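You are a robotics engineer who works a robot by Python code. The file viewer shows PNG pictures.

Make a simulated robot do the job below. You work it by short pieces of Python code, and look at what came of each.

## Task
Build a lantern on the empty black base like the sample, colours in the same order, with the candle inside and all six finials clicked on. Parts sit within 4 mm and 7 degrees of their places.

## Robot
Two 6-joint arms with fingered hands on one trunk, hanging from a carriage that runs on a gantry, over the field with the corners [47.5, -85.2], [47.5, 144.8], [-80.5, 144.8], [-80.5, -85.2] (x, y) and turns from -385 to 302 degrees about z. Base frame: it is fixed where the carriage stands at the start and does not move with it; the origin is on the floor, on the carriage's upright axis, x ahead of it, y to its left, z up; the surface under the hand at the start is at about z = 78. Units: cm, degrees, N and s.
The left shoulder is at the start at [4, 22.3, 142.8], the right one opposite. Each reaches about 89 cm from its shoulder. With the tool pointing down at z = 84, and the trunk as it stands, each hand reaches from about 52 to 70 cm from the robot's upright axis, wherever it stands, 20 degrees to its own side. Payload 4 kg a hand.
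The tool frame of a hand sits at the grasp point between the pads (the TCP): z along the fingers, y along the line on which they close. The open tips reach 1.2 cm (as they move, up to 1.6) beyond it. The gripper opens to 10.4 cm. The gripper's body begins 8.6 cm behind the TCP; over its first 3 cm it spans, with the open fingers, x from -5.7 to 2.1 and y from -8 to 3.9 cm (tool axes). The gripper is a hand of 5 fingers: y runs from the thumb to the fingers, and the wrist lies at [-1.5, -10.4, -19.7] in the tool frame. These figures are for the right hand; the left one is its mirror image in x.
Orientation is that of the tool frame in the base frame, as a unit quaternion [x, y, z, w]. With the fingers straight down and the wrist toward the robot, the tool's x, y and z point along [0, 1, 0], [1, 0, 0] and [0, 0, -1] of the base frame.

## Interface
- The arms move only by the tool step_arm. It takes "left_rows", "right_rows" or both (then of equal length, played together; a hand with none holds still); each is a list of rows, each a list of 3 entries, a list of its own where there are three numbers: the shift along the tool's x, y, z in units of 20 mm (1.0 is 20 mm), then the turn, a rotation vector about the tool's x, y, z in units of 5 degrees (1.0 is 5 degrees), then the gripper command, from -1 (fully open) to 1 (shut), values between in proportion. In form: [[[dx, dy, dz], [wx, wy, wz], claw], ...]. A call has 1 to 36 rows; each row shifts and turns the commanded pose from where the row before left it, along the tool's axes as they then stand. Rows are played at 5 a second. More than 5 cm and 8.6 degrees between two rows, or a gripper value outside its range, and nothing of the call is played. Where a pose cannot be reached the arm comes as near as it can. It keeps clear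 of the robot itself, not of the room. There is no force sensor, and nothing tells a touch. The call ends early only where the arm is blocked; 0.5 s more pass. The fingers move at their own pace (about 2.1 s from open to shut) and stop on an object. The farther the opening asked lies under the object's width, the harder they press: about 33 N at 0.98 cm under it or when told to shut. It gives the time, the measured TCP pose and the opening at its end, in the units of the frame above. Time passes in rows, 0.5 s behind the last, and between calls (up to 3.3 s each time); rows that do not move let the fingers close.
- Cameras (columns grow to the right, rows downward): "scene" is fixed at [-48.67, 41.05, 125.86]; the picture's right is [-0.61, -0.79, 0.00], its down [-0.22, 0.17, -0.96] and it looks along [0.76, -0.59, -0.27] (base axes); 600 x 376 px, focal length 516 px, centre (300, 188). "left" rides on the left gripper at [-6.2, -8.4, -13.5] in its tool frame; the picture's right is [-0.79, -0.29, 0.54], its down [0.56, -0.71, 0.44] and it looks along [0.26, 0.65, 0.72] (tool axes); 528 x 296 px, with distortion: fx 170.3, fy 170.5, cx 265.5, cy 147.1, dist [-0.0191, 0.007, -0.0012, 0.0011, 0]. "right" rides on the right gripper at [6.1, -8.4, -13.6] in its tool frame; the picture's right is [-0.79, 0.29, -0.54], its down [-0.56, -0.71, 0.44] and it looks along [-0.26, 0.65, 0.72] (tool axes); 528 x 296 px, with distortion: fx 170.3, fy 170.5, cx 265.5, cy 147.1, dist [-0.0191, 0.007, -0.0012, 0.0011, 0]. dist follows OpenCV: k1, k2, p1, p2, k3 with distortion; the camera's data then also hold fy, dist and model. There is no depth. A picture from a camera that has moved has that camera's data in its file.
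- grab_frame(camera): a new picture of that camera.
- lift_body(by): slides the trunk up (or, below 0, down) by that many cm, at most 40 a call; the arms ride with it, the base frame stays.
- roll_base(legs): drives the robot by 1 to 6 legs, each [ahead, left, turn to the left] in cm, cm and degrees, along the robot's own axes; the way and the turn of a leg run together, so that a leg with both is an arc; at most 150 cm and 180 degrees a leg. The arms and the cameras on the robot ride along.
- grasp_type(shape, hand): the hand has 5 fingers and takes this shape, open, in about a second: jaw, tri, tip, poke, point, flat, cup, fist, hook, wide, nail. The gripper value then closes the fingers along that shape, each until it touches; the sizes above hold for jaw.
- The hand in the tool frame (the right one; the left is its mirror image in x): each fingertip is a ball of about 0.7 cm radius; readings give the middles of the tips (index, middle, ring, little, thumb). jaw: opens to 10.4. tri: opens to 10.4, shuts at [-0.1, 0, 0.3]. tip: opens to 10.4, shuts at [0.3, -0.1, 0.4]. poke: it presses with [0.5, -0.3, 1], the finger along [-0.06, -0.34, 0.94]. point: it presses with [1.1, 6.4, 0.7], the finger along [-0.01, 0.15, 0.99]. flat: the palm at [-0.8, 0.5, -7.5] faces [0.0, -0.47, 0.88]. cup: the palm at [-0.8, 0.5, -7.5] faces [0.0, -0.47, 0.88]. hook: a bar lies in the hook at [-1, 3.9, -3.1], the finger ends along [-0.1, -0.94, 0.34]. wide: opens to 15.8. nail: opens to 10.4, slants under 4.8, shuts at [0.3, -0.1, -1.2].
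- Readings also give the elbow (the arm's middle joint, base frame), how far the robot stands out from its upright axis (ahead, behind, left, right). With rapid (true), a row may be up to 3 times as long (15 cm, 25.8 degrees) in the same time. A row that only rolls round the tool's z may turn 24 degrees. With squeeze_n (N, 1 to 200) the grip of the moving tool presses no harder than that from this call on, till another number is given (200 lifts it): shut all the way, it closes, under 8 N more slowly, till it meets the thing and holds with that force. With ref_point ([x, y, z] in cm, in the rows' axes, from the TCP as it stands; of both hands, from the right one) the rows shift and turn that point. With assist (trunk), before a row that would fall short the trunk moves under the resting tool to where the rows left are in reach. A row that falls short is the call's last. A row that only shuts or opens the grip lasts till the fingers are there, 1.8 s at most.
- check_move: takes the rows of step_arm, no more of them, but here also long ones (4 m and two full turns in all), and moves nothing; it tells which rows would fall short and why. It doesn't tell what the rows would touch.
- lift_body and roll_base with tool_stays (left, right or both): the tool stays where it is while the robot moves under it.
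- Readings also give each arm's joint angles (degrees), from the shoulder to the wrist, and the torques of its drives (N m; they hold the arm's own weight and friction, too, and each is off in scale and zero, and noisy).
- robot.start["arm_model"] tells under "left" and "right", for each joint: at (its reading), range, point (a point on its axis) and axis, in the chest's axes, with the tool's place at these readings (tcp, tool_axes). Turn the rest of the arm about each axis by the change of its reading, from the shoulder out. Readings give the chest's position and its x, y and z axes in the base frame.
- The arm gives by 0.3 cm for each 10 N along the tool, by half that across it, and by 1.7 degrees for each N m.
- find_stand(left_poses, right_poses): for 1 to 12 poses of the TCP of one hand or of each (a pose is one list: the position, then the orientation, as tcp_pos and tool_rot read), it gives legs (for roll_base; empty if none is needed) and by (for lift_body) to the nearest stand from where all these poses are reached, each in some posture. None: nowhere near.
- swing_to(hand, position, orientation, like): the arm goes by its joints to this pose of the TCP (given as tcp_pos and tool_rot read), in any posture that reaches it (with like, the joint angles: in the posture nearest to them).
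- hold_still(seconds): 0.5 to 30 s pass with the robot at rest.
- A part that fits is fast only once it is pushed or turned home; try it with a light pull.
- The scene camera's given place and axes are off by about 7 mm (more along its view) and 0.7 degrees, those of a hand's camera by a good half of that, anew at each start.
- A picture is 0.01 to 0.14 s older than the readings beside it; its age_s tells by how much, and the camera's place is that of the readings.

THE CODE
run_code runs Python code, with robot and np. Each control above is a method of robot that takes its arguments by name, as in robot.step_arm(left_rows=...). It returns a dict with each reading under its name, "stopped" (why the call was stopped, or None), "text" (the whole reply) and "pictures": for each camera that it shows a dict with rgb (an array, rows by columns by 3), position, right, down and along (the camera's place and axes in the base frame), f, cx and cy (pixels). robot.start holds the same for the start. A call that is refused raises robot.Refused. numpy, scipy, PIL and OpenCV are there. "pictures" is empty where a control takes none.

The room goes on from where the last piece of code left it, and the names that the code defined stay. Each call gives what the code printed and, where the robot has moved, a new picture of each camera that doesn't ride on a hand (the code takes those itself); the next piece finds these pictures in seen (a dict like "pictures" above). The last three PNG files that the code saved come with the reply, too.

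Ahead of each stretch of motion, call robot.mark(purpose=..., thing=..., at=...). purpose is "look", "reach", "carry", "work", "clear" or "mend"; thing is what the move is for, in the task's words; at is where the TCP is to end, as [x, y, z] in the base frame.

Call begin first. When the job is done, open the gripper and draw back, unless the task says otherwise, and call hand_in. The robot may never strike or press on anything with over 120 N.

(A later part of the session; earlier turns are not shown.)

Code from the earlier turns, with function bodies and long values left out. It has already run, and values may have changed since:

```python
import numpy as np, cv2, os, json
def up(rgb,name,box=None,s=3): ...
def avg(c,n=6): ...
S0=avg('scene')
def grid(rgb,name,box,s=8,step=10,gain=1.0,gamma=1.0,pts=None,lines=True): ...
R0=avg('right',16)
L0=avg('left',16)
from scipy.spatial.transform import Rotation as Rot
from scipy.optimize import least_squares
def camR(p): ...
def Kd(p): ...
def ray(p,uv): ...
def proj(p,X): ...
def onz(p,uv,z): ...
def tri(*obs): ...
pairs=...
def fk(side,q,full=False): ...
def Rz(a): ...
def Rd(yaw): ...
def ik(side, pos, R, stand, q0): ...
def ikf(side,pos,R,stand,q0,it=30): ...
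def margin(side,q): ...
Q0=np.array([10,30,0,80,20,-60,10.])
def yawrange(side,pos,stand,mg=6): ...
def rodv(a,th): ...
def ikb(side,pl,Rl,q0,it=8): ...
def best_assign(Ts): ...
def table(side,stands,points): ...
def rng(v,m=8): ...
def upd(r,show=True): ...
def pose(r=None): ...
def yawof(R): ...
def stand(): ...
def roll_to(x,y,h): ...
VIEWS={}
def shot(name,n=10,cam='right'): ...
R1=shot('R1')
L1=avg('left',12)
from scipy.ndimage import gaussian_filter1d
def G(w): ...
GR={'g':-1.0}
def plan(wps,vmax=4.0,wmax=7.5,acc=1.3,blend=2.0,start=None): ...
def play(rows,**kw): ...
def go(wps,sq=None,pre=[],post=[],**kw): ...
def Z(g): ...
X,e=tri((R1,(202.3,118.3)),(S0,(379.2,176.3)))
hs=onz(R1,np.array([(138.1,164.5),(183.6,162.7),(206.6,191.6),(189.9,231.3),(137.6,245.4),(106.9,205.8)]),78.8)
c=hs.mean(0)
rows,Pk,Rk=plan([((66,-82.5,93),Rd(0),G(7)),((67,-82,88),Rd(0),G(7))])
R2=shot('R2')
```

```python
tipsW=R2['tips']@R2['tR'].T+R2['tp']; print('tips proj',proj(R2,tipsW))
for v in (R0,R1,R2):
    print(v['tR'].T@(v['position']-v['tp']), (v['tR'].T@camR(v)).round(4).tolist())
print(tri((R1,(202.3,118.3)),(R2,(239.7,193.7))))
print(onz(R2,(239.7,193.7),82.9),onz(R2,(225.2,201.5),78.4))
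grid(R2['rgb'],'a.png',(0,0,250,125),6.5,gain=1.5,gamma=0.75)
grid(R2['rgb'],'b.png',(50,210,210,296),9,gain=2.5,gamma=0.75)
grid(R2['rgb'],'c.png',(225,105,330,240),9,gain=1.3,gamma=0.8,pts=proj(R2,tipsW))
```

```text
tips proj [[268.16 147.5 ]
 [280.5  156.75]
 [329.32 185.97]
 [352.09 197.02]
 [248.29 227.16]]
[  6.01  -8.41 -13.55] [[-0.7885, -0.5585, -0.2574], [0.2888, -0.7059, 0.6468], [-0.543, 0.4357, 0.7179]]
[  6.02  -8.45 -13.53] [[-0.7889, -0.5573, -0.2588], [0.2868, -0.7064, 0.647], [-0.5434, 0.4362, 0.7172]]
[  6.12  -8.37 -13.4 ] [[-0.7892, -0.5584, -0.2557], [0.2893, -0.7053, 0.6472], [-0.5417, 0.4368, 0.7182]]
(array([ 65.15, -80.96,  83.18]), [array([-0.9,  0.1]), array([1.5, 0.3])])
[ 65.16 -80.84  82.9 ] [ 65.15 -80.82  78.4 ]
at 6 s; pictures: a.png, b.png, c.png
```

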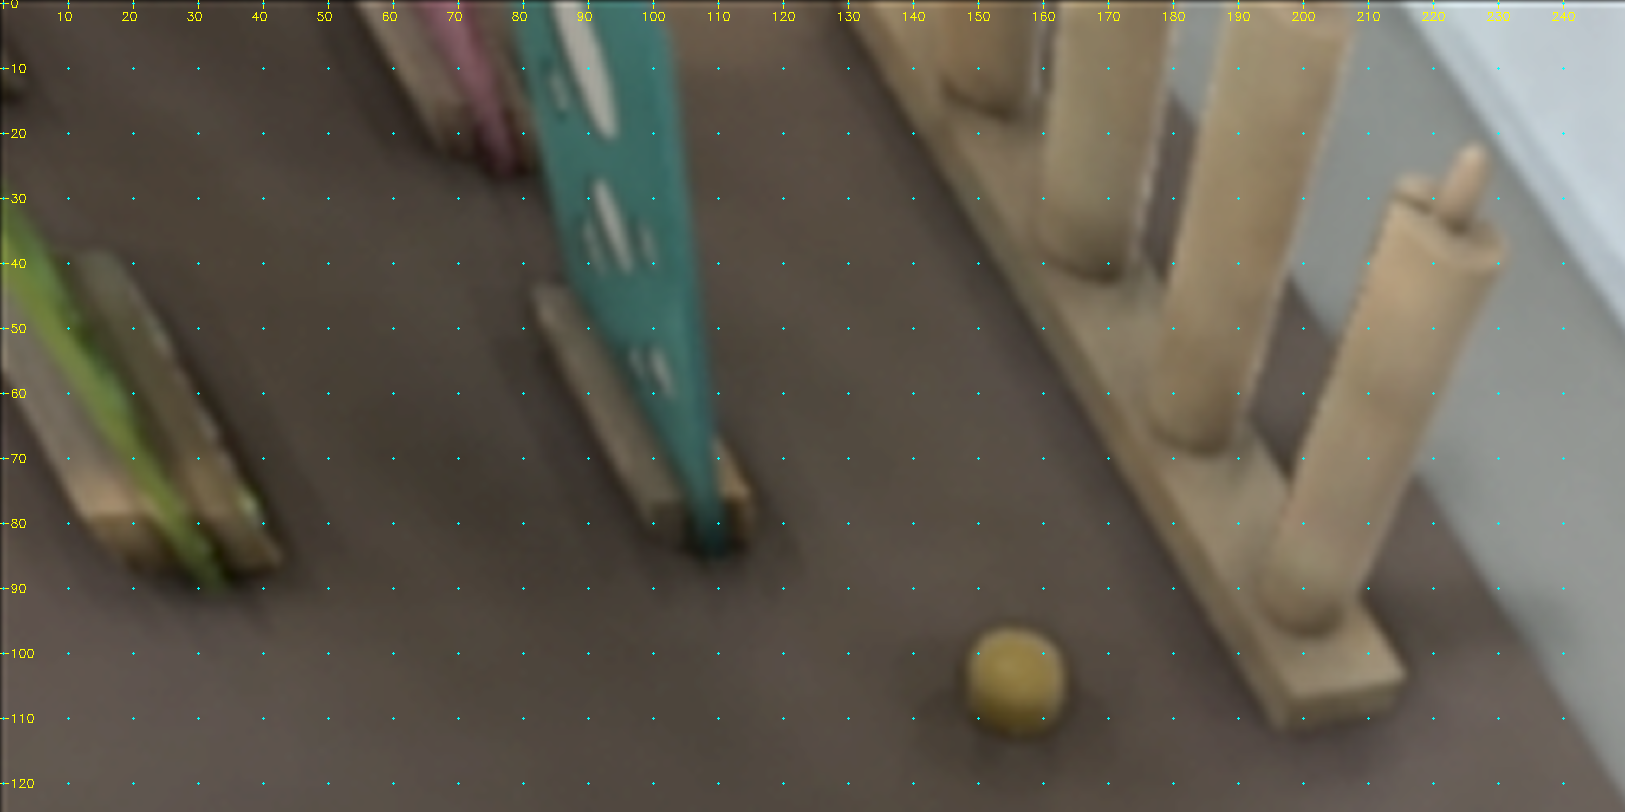

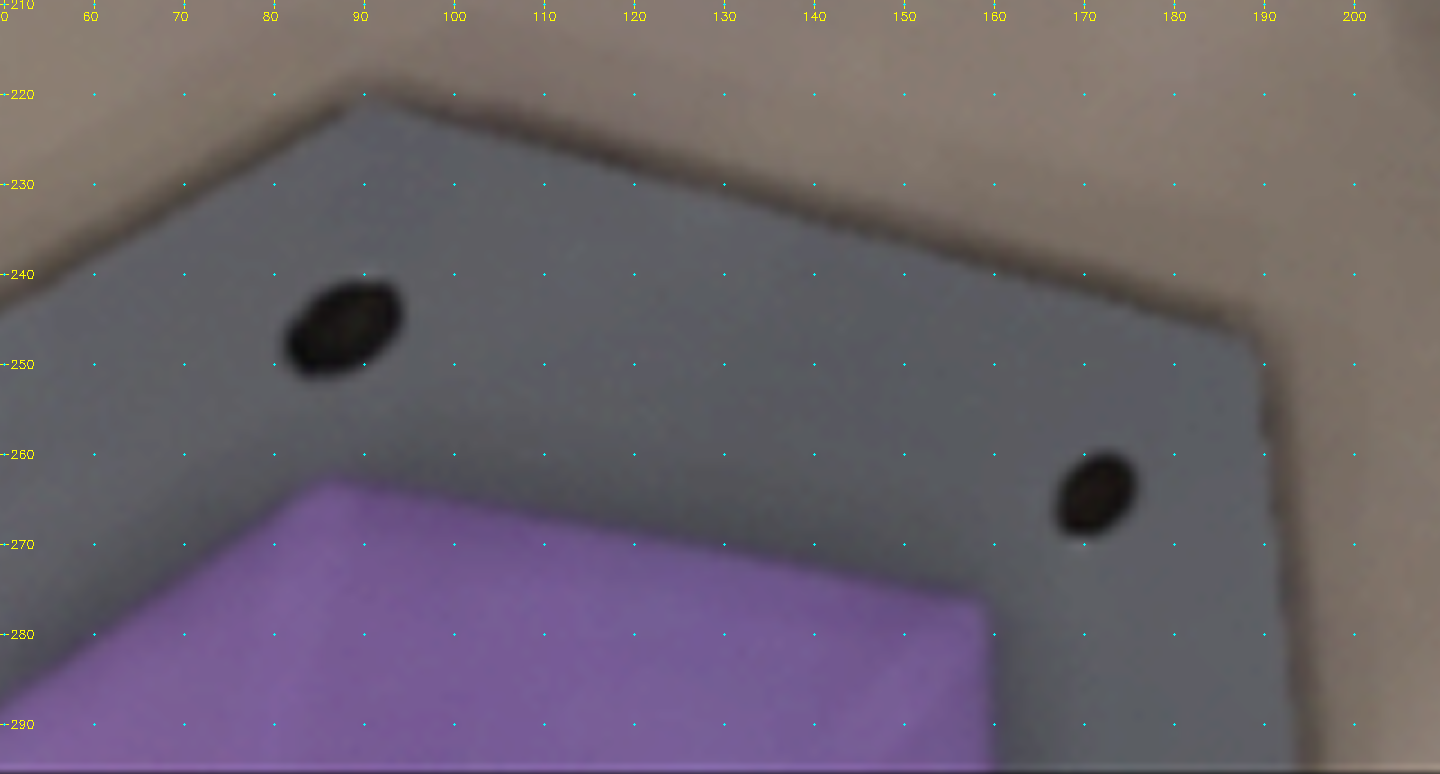

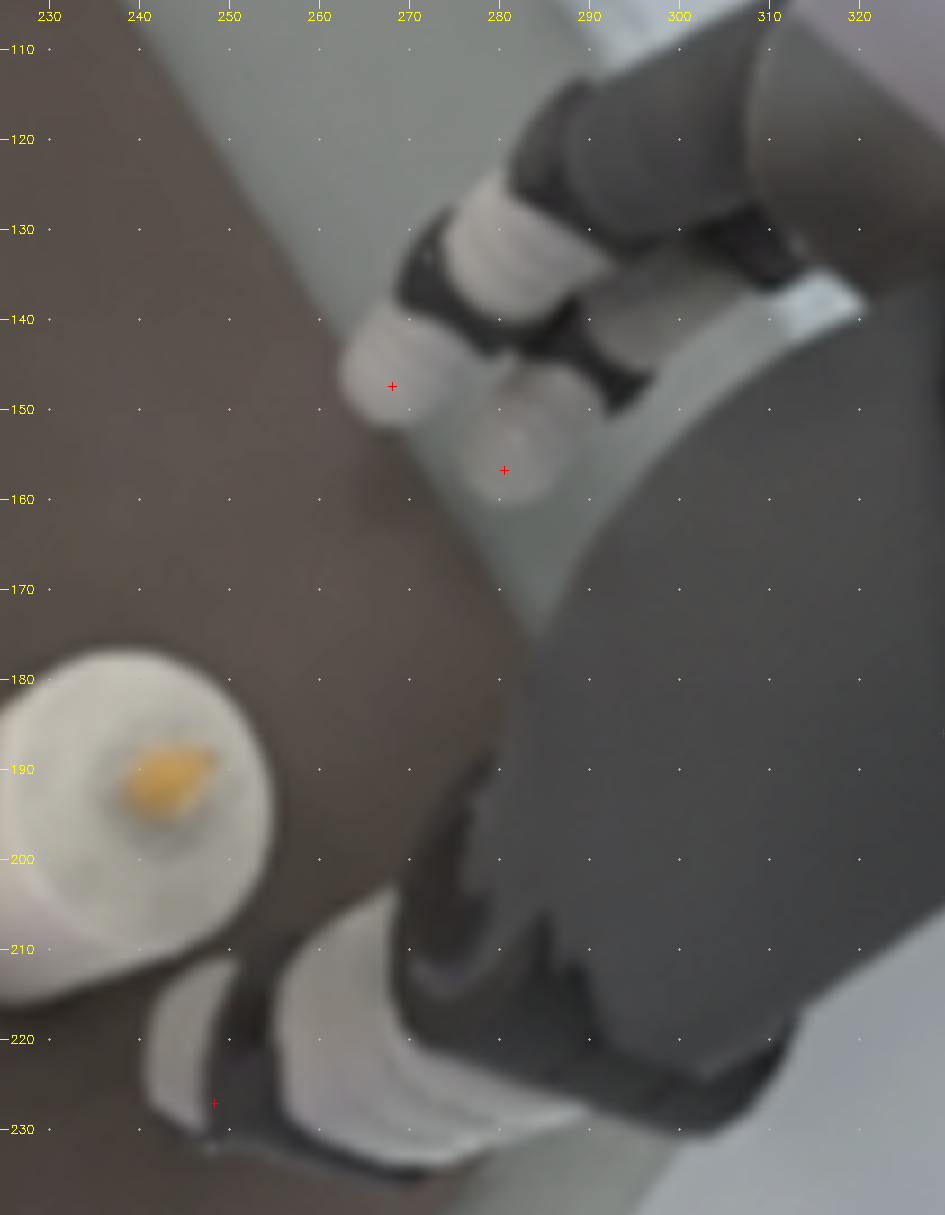

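```python
MP=np.array([6.05,-8.41,-13.5]); MR=Rot.from_matrix(np.array([v['tR'].T@camR(v) for v in (R0,R1,R2)])).mean().as_matrix()
def toolpose(v):
    # mean of the TCP reading and the one implied by the picture's camera pose
    R2_=camR(v)@MR.T; R=Rot.from_matrix(np.array([v['tR'],R2_])).mean().as_matrix()
    p2=v['position']-R@MP
    return 0.5*(v['tp']+p2),R
def rv(w): return cv2.Rodrigues(np.radians(np.array(w,float)))[0]
def mkcam(v,pos,R):
    c=dict(v); c['position']=pos; c['right'],c['down'],c['along']=R.T; return c
def handcam(v,m,d=np.zeros(6)):
    p,R=toolpose(v) if 'T0' not in v else v['T0']
    p=p+d[:3];R=rv(d[3:])@R
    c=mkcam(v,p+R@(MP+m[:3]),R@MR@rv(m[3:6])); c['tp'],c['tR']=p,R
    return c
def scenecam(s,v=None):
    v=v or S0
    return mkcam(v,S0['position']+s[:3],camR(S0)@rv(s[3:6]))
OBS={}
for k,(a,b) in pairs.items(): OBS[k]={'S':a,'R0':b}
OBS['knob']['R1']=(168.3,189.8)
OBS['cand']={'S':(379.2,176.3),'R1':(202.3,118.3),'R2':(239.7,193.7)}
OBS['rh0']={'R1':(138.1,164.5),'R2':(87.8,246.1),'R0':(332.4,209.5)}
OBS['rh1']={'R1':(183.6,162.7),'R2':(171.3,264.5),'R0':(344.8,204.7)}
OBS['rh3']={'R1':(189.9,231.3),'R0':(361.6,246.8)}
OBS['rh4']={'R1':(137.6,245.4),'R0':(349.8,256.2)}
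OBS['rh5']={'R1':(106.9,205.8),'R0':(333.7,235.6)}
OBS['pv0']={'R1':(142.3,170),'R2':(86,262.4),'R0':(334.2,213.2)}
OBS['pv1']={'R1':(180.8,168.2),'R2':(159.2,276.3),'R0':(345.2,208.5)}
OBS['fin6']={'R1':(117.8,84.2),'R2':(155.8,104.2)}
OBS['pin5']={'R1':(143.5,9.8),'R2':(226.5,22),'S':(333.2,156.1)}
OBS['rackc']={'R1':(158.5,71.2),'R2':(215.6,103.6)}
OBS['teal2dot']={'R1':(39.2,25.8),'S':(338.5,182.5)}
OBS['teal2dot2']={'R1':(47.4,45.2),'S':(338.6,191.6),'R2':(94,34.2)}
OBS['matBR']={'R1':(246.5,121)}
del OBS['matBR']
TOOLOBS=[('R2',R2['tips'][0],(268.8,145.8)),('R2',R2['tips'][1],(282,154.9))]
def BA(verbose=True,sig=0.4):
    names=[k for k in OBS if len(OBS[k])>1]; vs=sorted({v for k in names for v in OBS[k] if v!='S'})
    for v in vs: VIEWS[v]['T0']=toolpose(VIEWS[v])
    cam0={v:handcam(VIEWS[v],np.zeros(6)) for v in vs}; cam0['S']=S0
    X0=np.array([tri(*[(cam0[v],uv) for v,uv in OBS[k].items()])[0] for k in names])
    byv={v:([i for i,k in enumerate(names) if v in OBS[k]],np.array([OBS[k][v] for k in names if v in OBS[k]])) for v in vs+['S']}
    def f(x,det=False):
        m=x[:6];s=x[6:12];D=x[12:12+6*len(vs)].reshape(-1,6);X=x[12+6*len(vs):].reshape(-1,3)
        cams={v:handcam(VIEWS[v],m,D[i]) for i,v in enumerate(vs)};cams['S']=scenecam(s)
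        r=[m/[.3,.3,.3,.35,.35,.35],s/[.7,.7,.7,.6,.6,.6],(D/[.04,.04,.04,.08,.08,.08]).ravel()]
        E={v:proj(cams[v],X[byv[v][0]])-byv[v][1] for v in byv}
        r+=[(E[v]/sig).ravel() for v in E]
        for v,t,uv in TOOLOBS: r.append((proj(cams[v],cams[v]['tp']+cams[v]['tR']@t)-uv)/0.8)
        if det: return m,s,dict(zip(vs,D)),dict(zip(names,X)),E,cams,r
        return np.concatenate(r)
    so=least_squares(f,np.r_[np.zeros(12+6*len(vs)),X0.ravel()],loss='soft_l1',f_scale=2,max_nfev=30)
    m,s,D,X,E,cams,r=f(so.x,True); C=np.linalg.inv(so.jac.T@so.jac)
    if verbose:
        print('mount',m,'sd',np.sqrt(np.diag(C))[:6]);print('scene',s,np.sqrt(np.diag(C))[6:12]);print(D,r[-2:])
        for i,k in enumerate(names): print(k,X[k],{v:E[v][byv[v][0].index(i)].round(1).tolist() for v in OBS[k]})
    return m,s,D,X,cams
MNT,SCN,DV,XP,CAMS=BA()
```

```text
mount [ 0.22 -0.24  0.03 -0.38  0.05 -0.26] sd [0.11 0.14 0.16 0.18 0.14 0.14]
scene [-0.2   0.07  1.04 -0.38  0.31  0.38] [0.49 0.48 0.51 0.21 0.16 0.22]
{'R0': array([-0.01, -0.01, -0.  , -0.02, -0.01, -0.05]), 'R1': array([-0.01,  0.03, -0.02, -0.01,  0.02,  0.05]), 'R2': array([ 0.02, -0.02,  0.02,  0.01,  0.01, -0.  ])} [array([ 0.5 , -0.46]), array([-0.88, -0.35])]
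slot_a [47.62 -4.52 79.85] {'S': [-0.0, -0.0], 'R0': [-0.0, 0.0]}
slot_b [ 46.68 -11.44  79.88] {'S': [-0.0, -0.0], 'R0': [-0.0, 0.0]}
slot_c [ 52.18 -15.71  79.89] {'S': [0.0, 0.0], 'R0': [0.0, -0.0]}
slot_d [ 58.7  -13.07  79.79] {'S': [-0.0, -0.0], 'R0': [-0.0, 0.0]}
slot_e [59.52 -6.22 79.8 ] {'S': [-0.0, -0.1], 'R0': [-0.0, 0.1]}
hole [53.03 -8.77 79.77] {'S': [-0.0, -0.0], 'R0': [-0.0, 0.0]}
matFL [ 36.78 -33.28  78.5 ] {'S': [0.3, 0.1], 'R0': [-0.0, -0.2]}
matBL [ 76.77 -33.45  78.24] {'S': [0.0, 0.1], 'R0': [0.0, -0.1]}
matFR [ 36.47 -89.    78.72] {'S': [0.0, -0.0], 'R0': [-0.0, -0.0]}
pin0 [ 69.59 -37.26  91.22] {'S': [0.2, 0.4], 'R0': [0.1, -0.3]}
pin1 [ 69.3  -42.61  91.33] {'S': [0.2, 0.3], 'R0': [0.1, -0.3]}
pin2 [ 69.33 -48.07  91.38] {'S': [0.0, 0.1], 'R0': [0.0, -0.1]}
pin3 [ 69.14 -53.52  91.34] {'S': [0.1, 0.1], 'R0': [0.0, -0.1]}
pinkTL [ 53.95 -36.14  88.49] {'S': [-0.1, -0.1], 'R0': [-0.0, 0.1]}
pinkTR [ 54.31 -42.42  88.22] {'S': [-0.1, -0.1], 'R0': [-0.0, 0.1]}
pinkDot [ 53.87 -39.23  85.93] {'S': [-0.1, -0.1], 'R0': [-0.0, 0.1]}
greenTL [ 59.78 -36.21  88.55] {'S': [-0.1, -0.1], 'R0': [-0.0, 0.1]}
greenTR [ 60.04 -42.29  88.43] {'S': [-0.3, -0.3], 'R0': [-0.1, 0.4]}
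greenDot [ 59.84 -39.25  85.89] {'S': [-0.1, -0.1], 'R0': [-0.0, 0.1]}
tealDot2 [ 53.81 -48.73  83.1 ] {'S': [-0.1, -0.1], 'R0': [0.0, 0.1]}
fin1 [ 37.72 -40.68  79.47] {'S': [0.1, 0.0], 'R0': [-0.0, -0.1]}
fin2 [ 39.69 -53.57  79.4 ] {'S': [0.2, -0.0], 'R0': [-0.0, -0.1]}
fin4 [ 28.92 -59.33  78.65] {'S': [0.1, -0.0], 'R0': [-0.0, -0.0]}
knob [ 49.72 -84.01  84.48] {'S': [-0.0, 0.4], 'R0': [0.3, 0.1], 'R1': [-0.0, -0.1]}
cand [ 64.79 -80.98  83.  ] {'S': [0.1, -0.1], 'R1': [0.0, 0.2], 'R2': [0.0, -0.1]}
rh0 [ 52.34 -77.56  79.18] {'R1': [0.1, -0.2], 'R2': [-0.0, 0.0], 'R0': [-0.1, 0.1]}
rh1 [ 56.57 -83.05  79.2 ] {'R1': [-0.1, -0.1], 'R2': [0.0, 0.0], 'R0': [-0.1, 0.2]}
rh3 [ 47.01 -90.42  79.22] {'R1': [0.0, -0.1], 'R0': [-0.0, 0.2]}
rh4 [ 42.73 -84.96  79.25] {'R1': [-0.0, 0.0], 'R0': [0.0, -0.0]}
rh5 [ 45.41 -78.47  79.25] {'R1': [0.0, -0.0], 'R0': [-0.0, 0.0]}
pv0 [ 51.86 -78.64  79.05] {'R1': [0.0, 0.4], 'R2': [-0.0, -0.1], 'R0': [0.2, -0.3]}
pv1 [ 55.39 -83.22  79.19] {'R1': [-0.2, -0.2], 'R2': [0.1, 0.1], 'R0': [-0.1, 0.2]}
fin6 [ 63.07 -65.19  79.22] {'R1': [0.0, 0.1], 'R2': [0.0, -0.1]}
pin5 [ 69.51 -64.74  91.3 ] {'R1': [-0.6, 0.4], 'R2': [0.4, -0.1], 'S': [0.0, -0.1]}
rackc [ 70.56 -67.63  80.47] {'R1': [-0.0, -0.2], 'R2': [-0.0, 0.2]}
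teal2dot [ 59.79 -58.23  85.97] {'R1': [-0.0, 0.1], 'S': [-0.1, -0.1]}
teal2dot2 [ 59.7  -58.26  83.12] {'R1': [0.1, -0.2], 'S': [-0.1, 0.1], 'R2': [-0.1, 0.1]}
at 6 s; pictures: none, as the robot has not moved
```

```python
print('cabinet',onz(L0,np.array([(437,253),(299,82),(269,107),(357,271),(165,254),(210,238)]),79))
robot.mark(purpose='reach',thing='candle',at=[64.75,-80.9,81.9])
go([((64.75,-80.9,85),Rd(30),G(6.2)),((64.75,-80.9,81.9),Rd(30),G(5.5))],vmax=2.0,post=[Z(1.0)],sq=12)
R3=shot('R3'); print(R3['tips'])
grid(R3['rgb'],'a.png',(190,110,350,250),8,gain=1.3,gamma=0.8)
```

```text
cabinet [[ 48.34  31.13  79.  ]
 [106.21  29.25  79.  ]
 [105.46  43.85  79.  ]
 [ 49.92  44.05  79.  ]
 [ 74.34 105.16  79.  ]
 [ 70.7   81.22  79.  ]]
t 9.6 pos [ 64.87 -80.99  81.79] yaw 30.25 ztilt [ 0.24 -0.27] w 2.99 q [ 10.  17.   0.  72.  42. -54. -45.] stand [14.74, -45.73, -0.0] 142.89  
   rows 5 err [ 0.12 -0.09 -0.11] [-0.27 -0.24  0.25]
[[ 0.69  2.15  0.42]
 [-0.99  2.1   0.49]
 [-2.54 -0.69 -6.18]
 [-4.21 -0.92 -6.76]
 [-0.04 -2.41  0.37]]
at 10 s; pictures: scene, a.png
```

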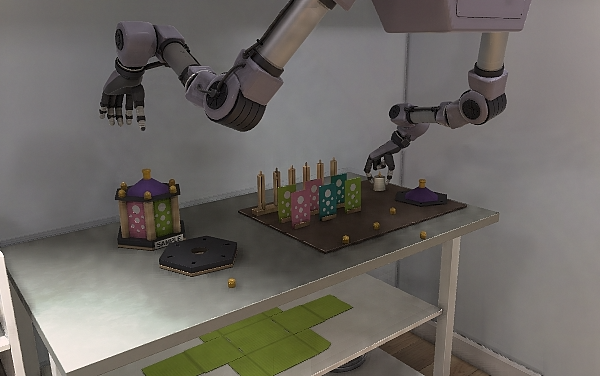

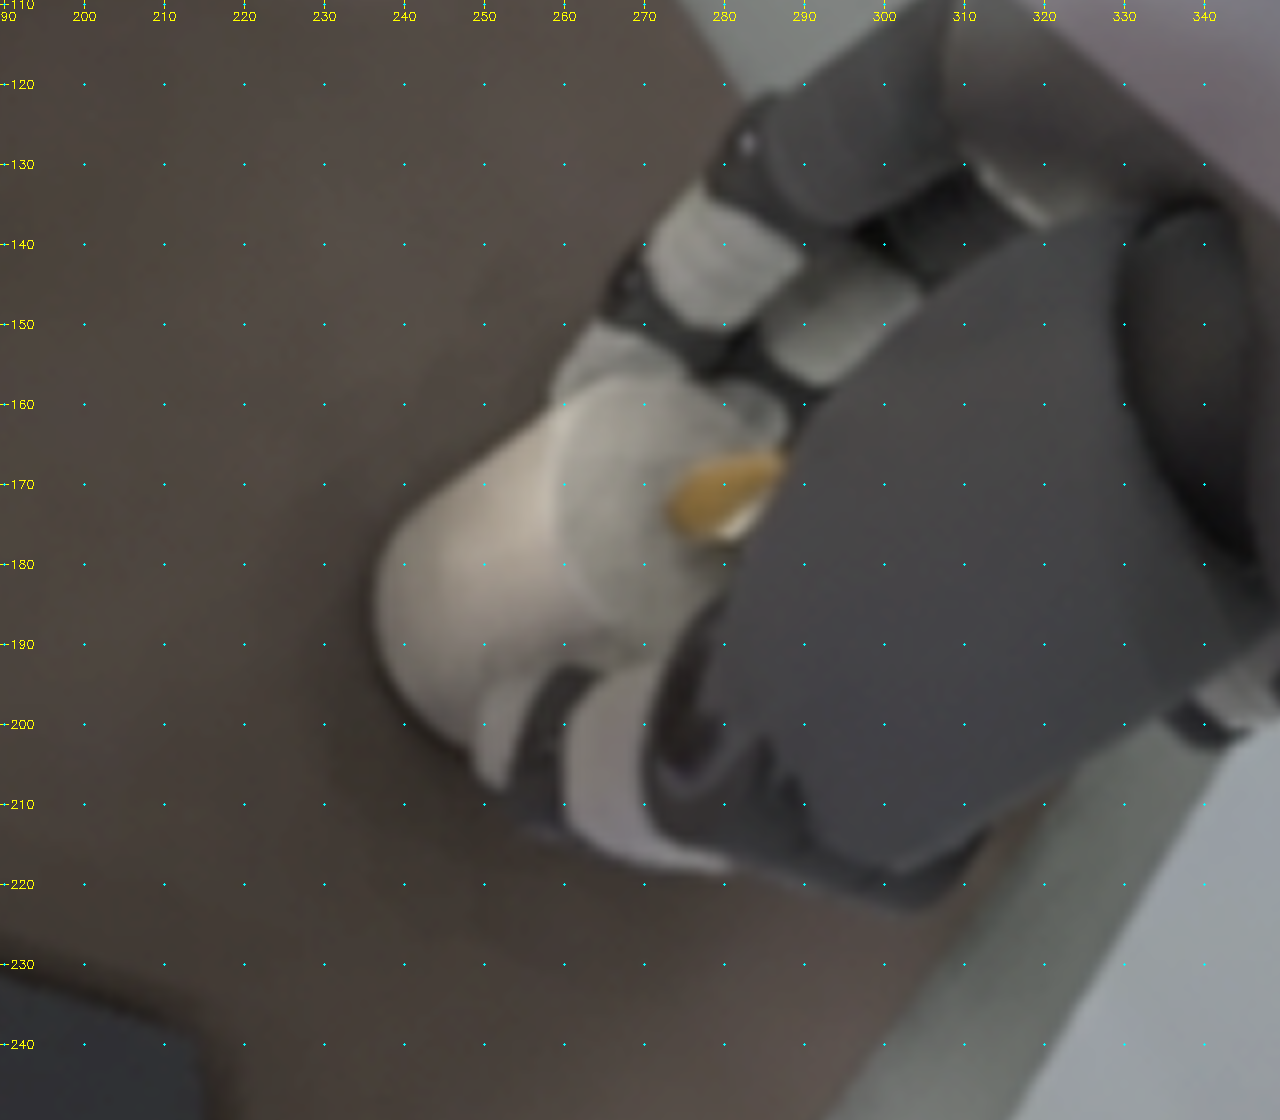

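```python
robot.mark(purpose='carry',thing='candle',at=[53.0,-8.8,82.0])
print(ikf('right',(56.3,-79.8,99),Rd(45),stand(),Q0)[:2])
go([((64.8,-80.9,87),Rd(30),1.0),((56.3,-79.8,99),Rd(45),1.0)],blend=4)
R4=shot('R4')
up(R4['rgb'],'a.png',None,3)
print(proj(R4,(77.5,-10,85)))
```

```text
(array([ -8.14,  39.14,   0.  , 116.8 ,  57.34, -69.96, -29.22]), np.float64(0.0003056940116154058))
t 11.8 pos [ 56.45 -79.81  99.15] yaw 44.82 ztilt [-0.27  0.24] w 2.97 q [ -8.  39.   0. 117.  58. -70. -29.] stand [14.74, -45.72, -0.0] 142.89  
   rows 9 err [ 0.15 -0.01  0.15] [ 0.24  0.27 -0.18]
[219.15  -8.59]
at 12 s; pictures: scene, a.png
```

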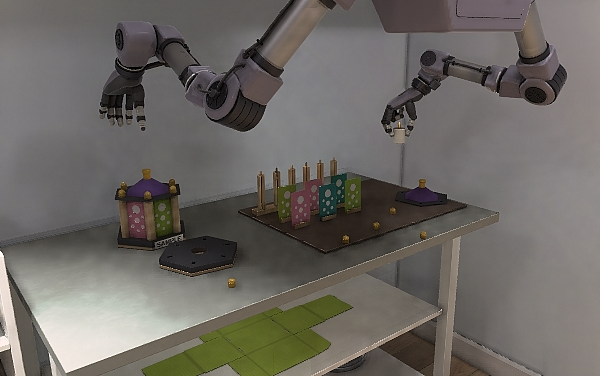

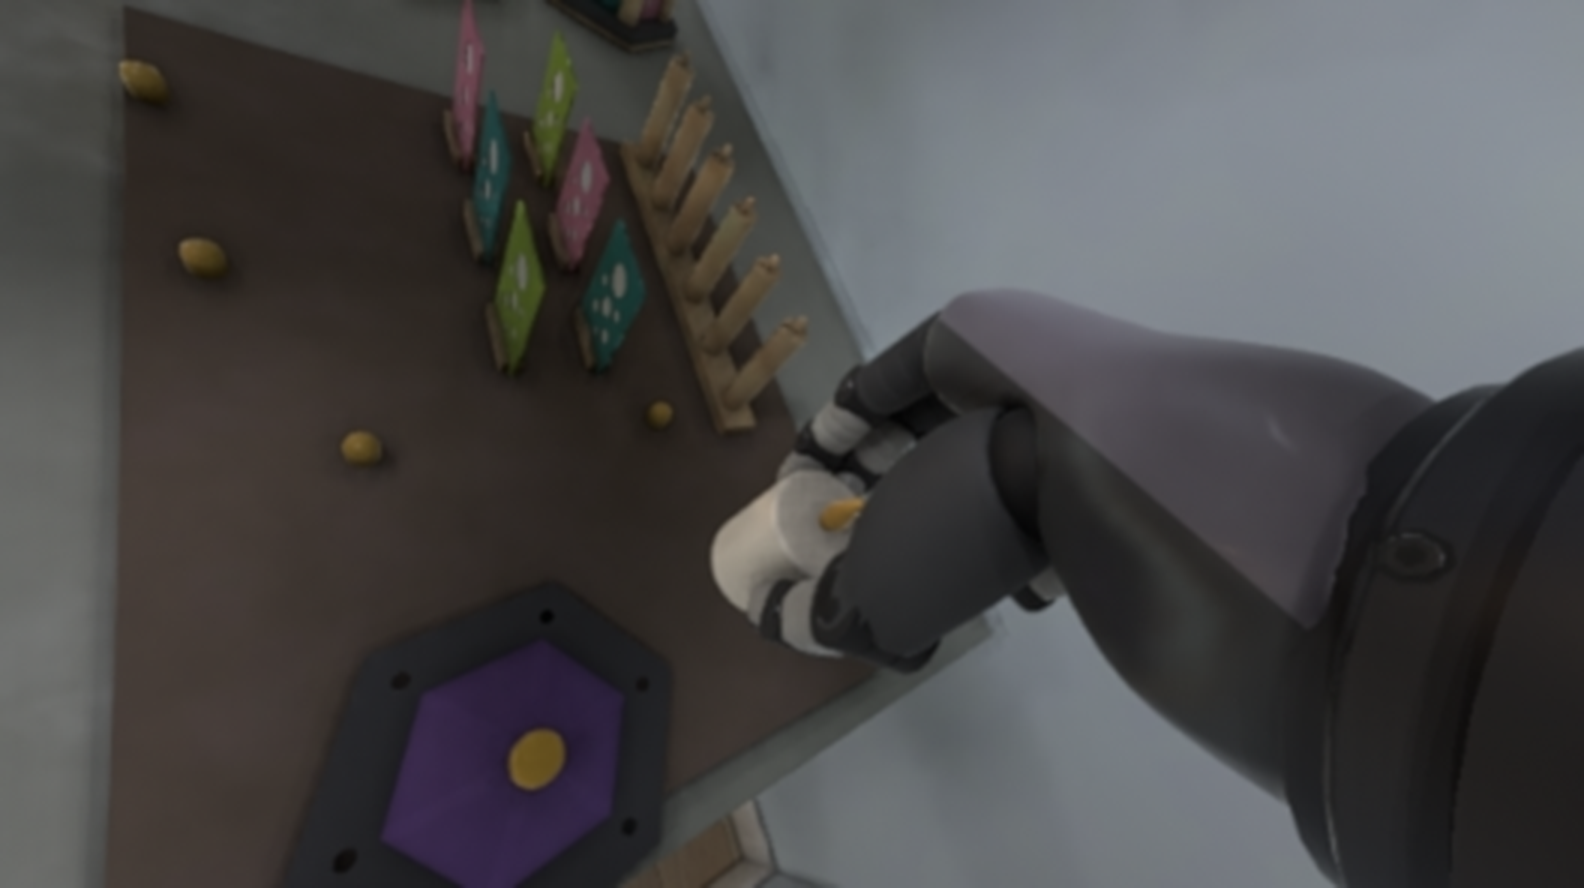

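```python
grid(R4['rgb'],'b.png',(140,0,280,150),9,gain=1.8,gamma=0.75)
r=roll_to(0,2,30)
R5=shot('R5'); up(R5['rgb'],'a.png',None,3)
```

```text
t 14.8 pos [53.04 -6.26 99.24] yaw 75.41 ztilt [-0.18  0.37] w 2.97 q [ -8.  39.   0. 117.  58. -70. -29.] stand [-0.1, 1.34, 30.7] 142.76
at 15 s; pictures: scene, b.png, a.png
```

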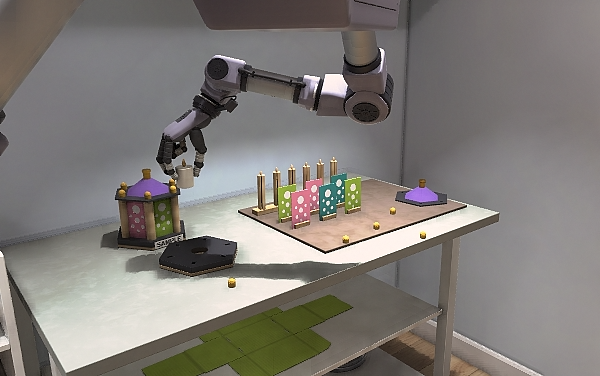

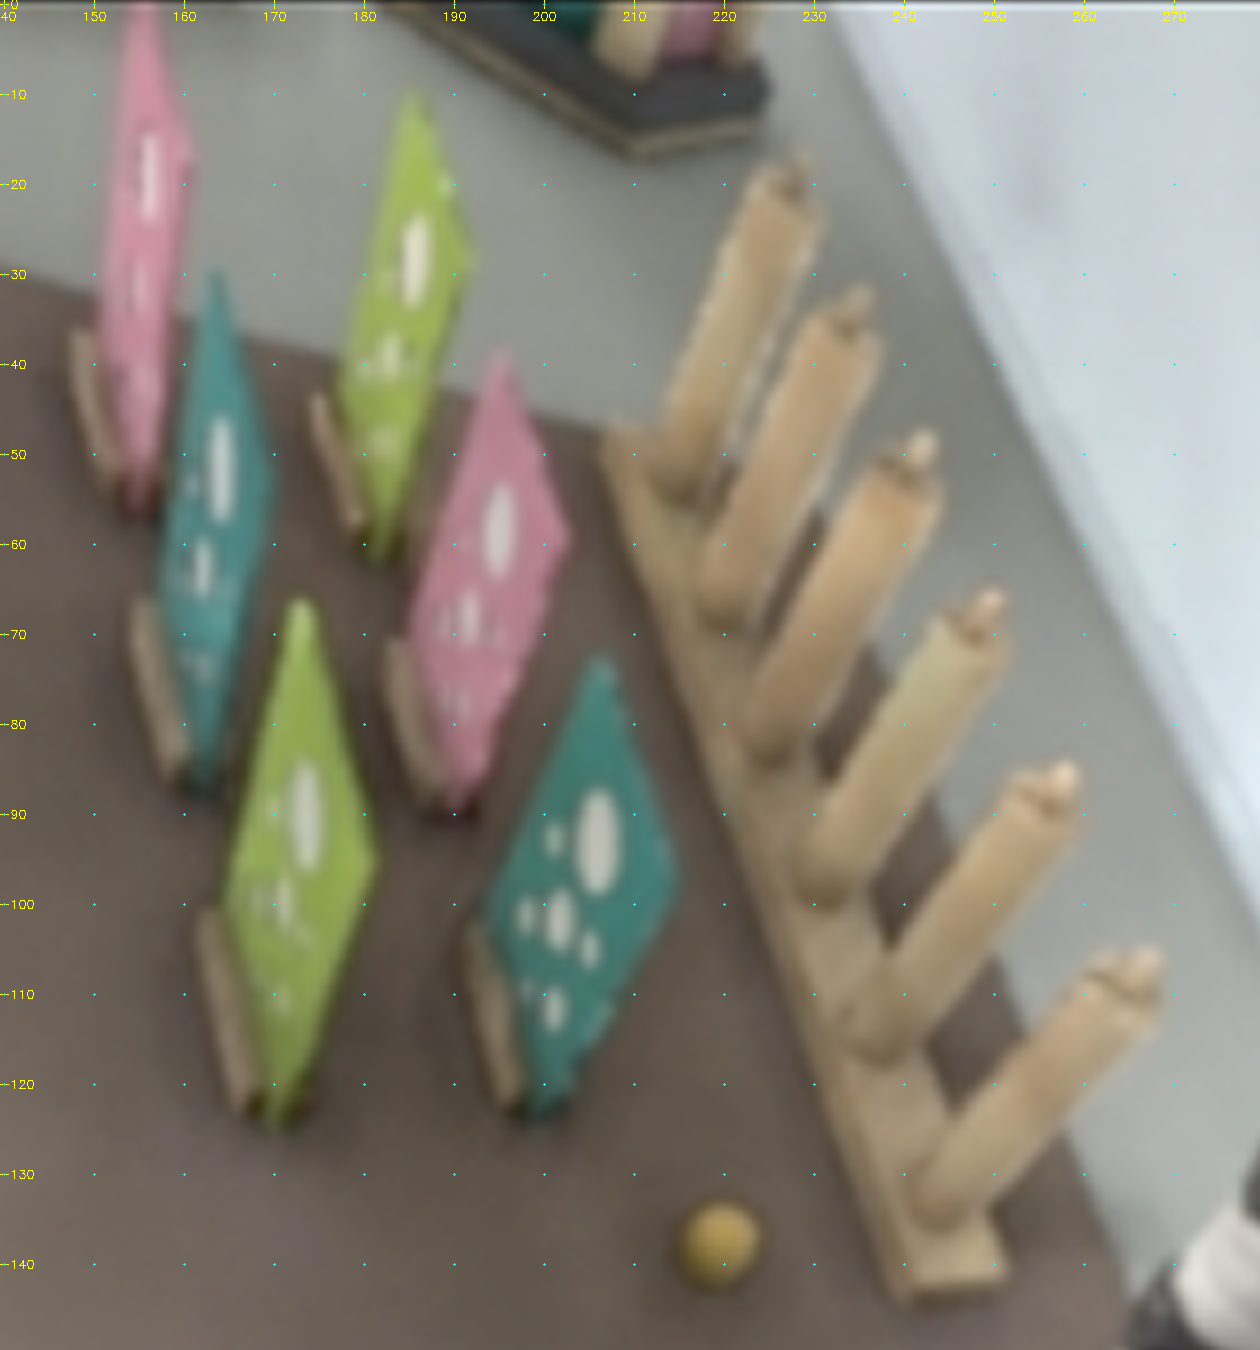

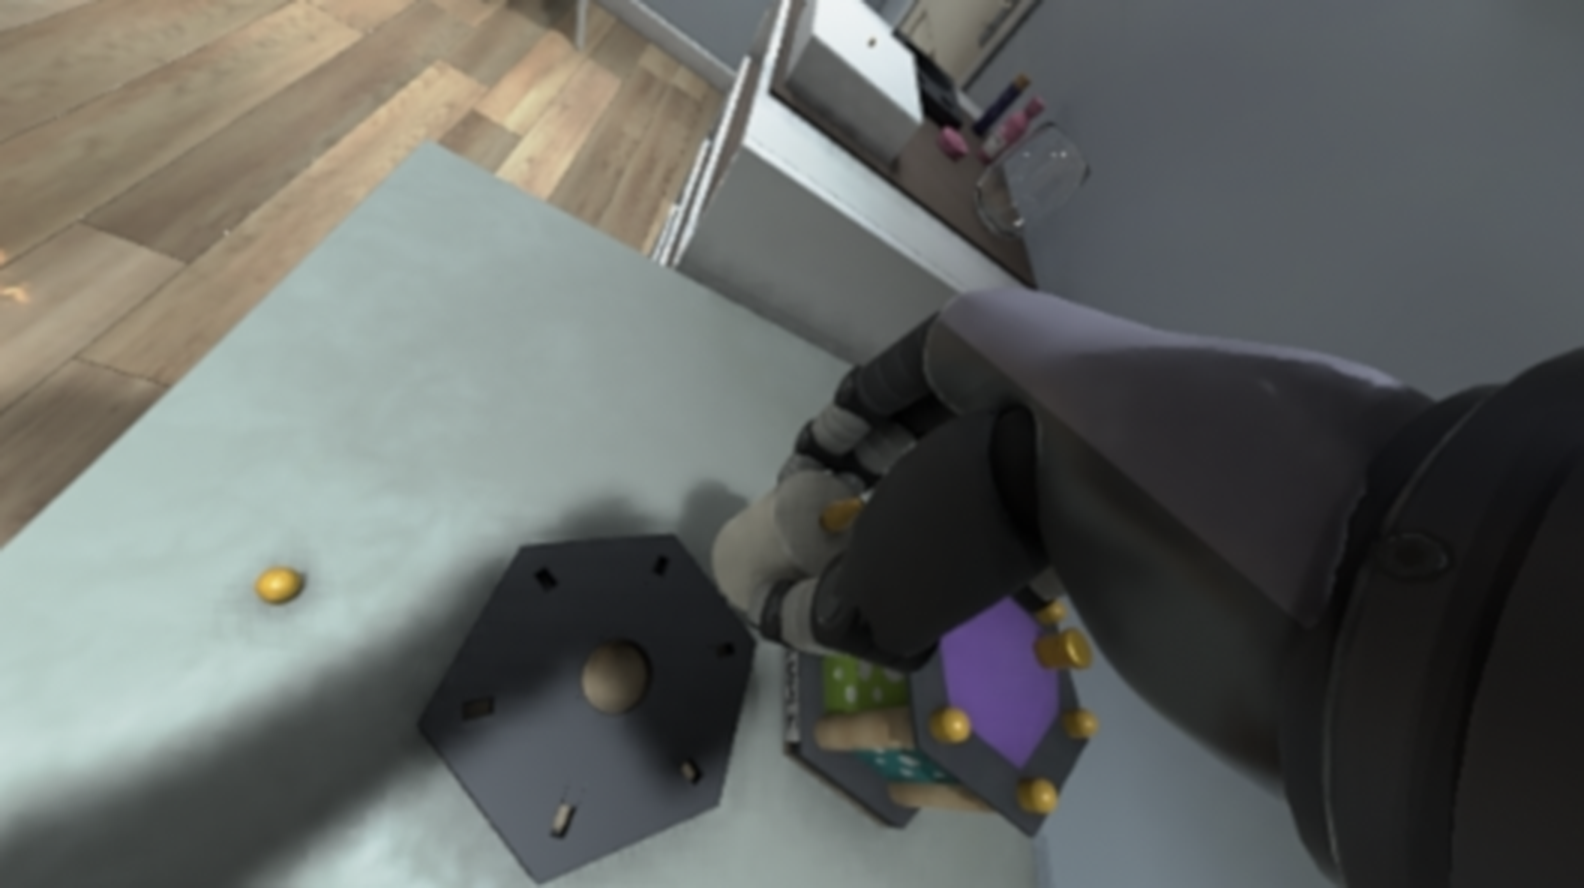

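```python
grid(R5['rgb'],'a.png',(130,165,270,296),9,gain=1.8,gamma=0.75)
c5=handcam(R5,MNT); print(onz(c5,(205.5,225),79.8))
go([((53.0,-8.75,84.8),Rd(75),1.0)],vmax=3)
R6=shot('R6',16); S6=avg('scene',4)
grid(R6['rgb'],'b.png',(90,100,330,296),6.5,gain=2.0,gamma=0.7)
```

```text
[53.11 -8.69 79.8 ]
t 16.8 pos [53.09 -8.67 84.82] yaw 74.94 ztilt [0.03 0.23] w 2.97 q [ -7.  28.   0.  93.  56. -60. -52.] stand [-0.11, 1.38, 30.7] 142.76  
   rows 8 err [0.09 0.08 0.02] [ 0.23 -0.03 -0.06]
at 17 s; pictures: scene, a.png, b.png
```

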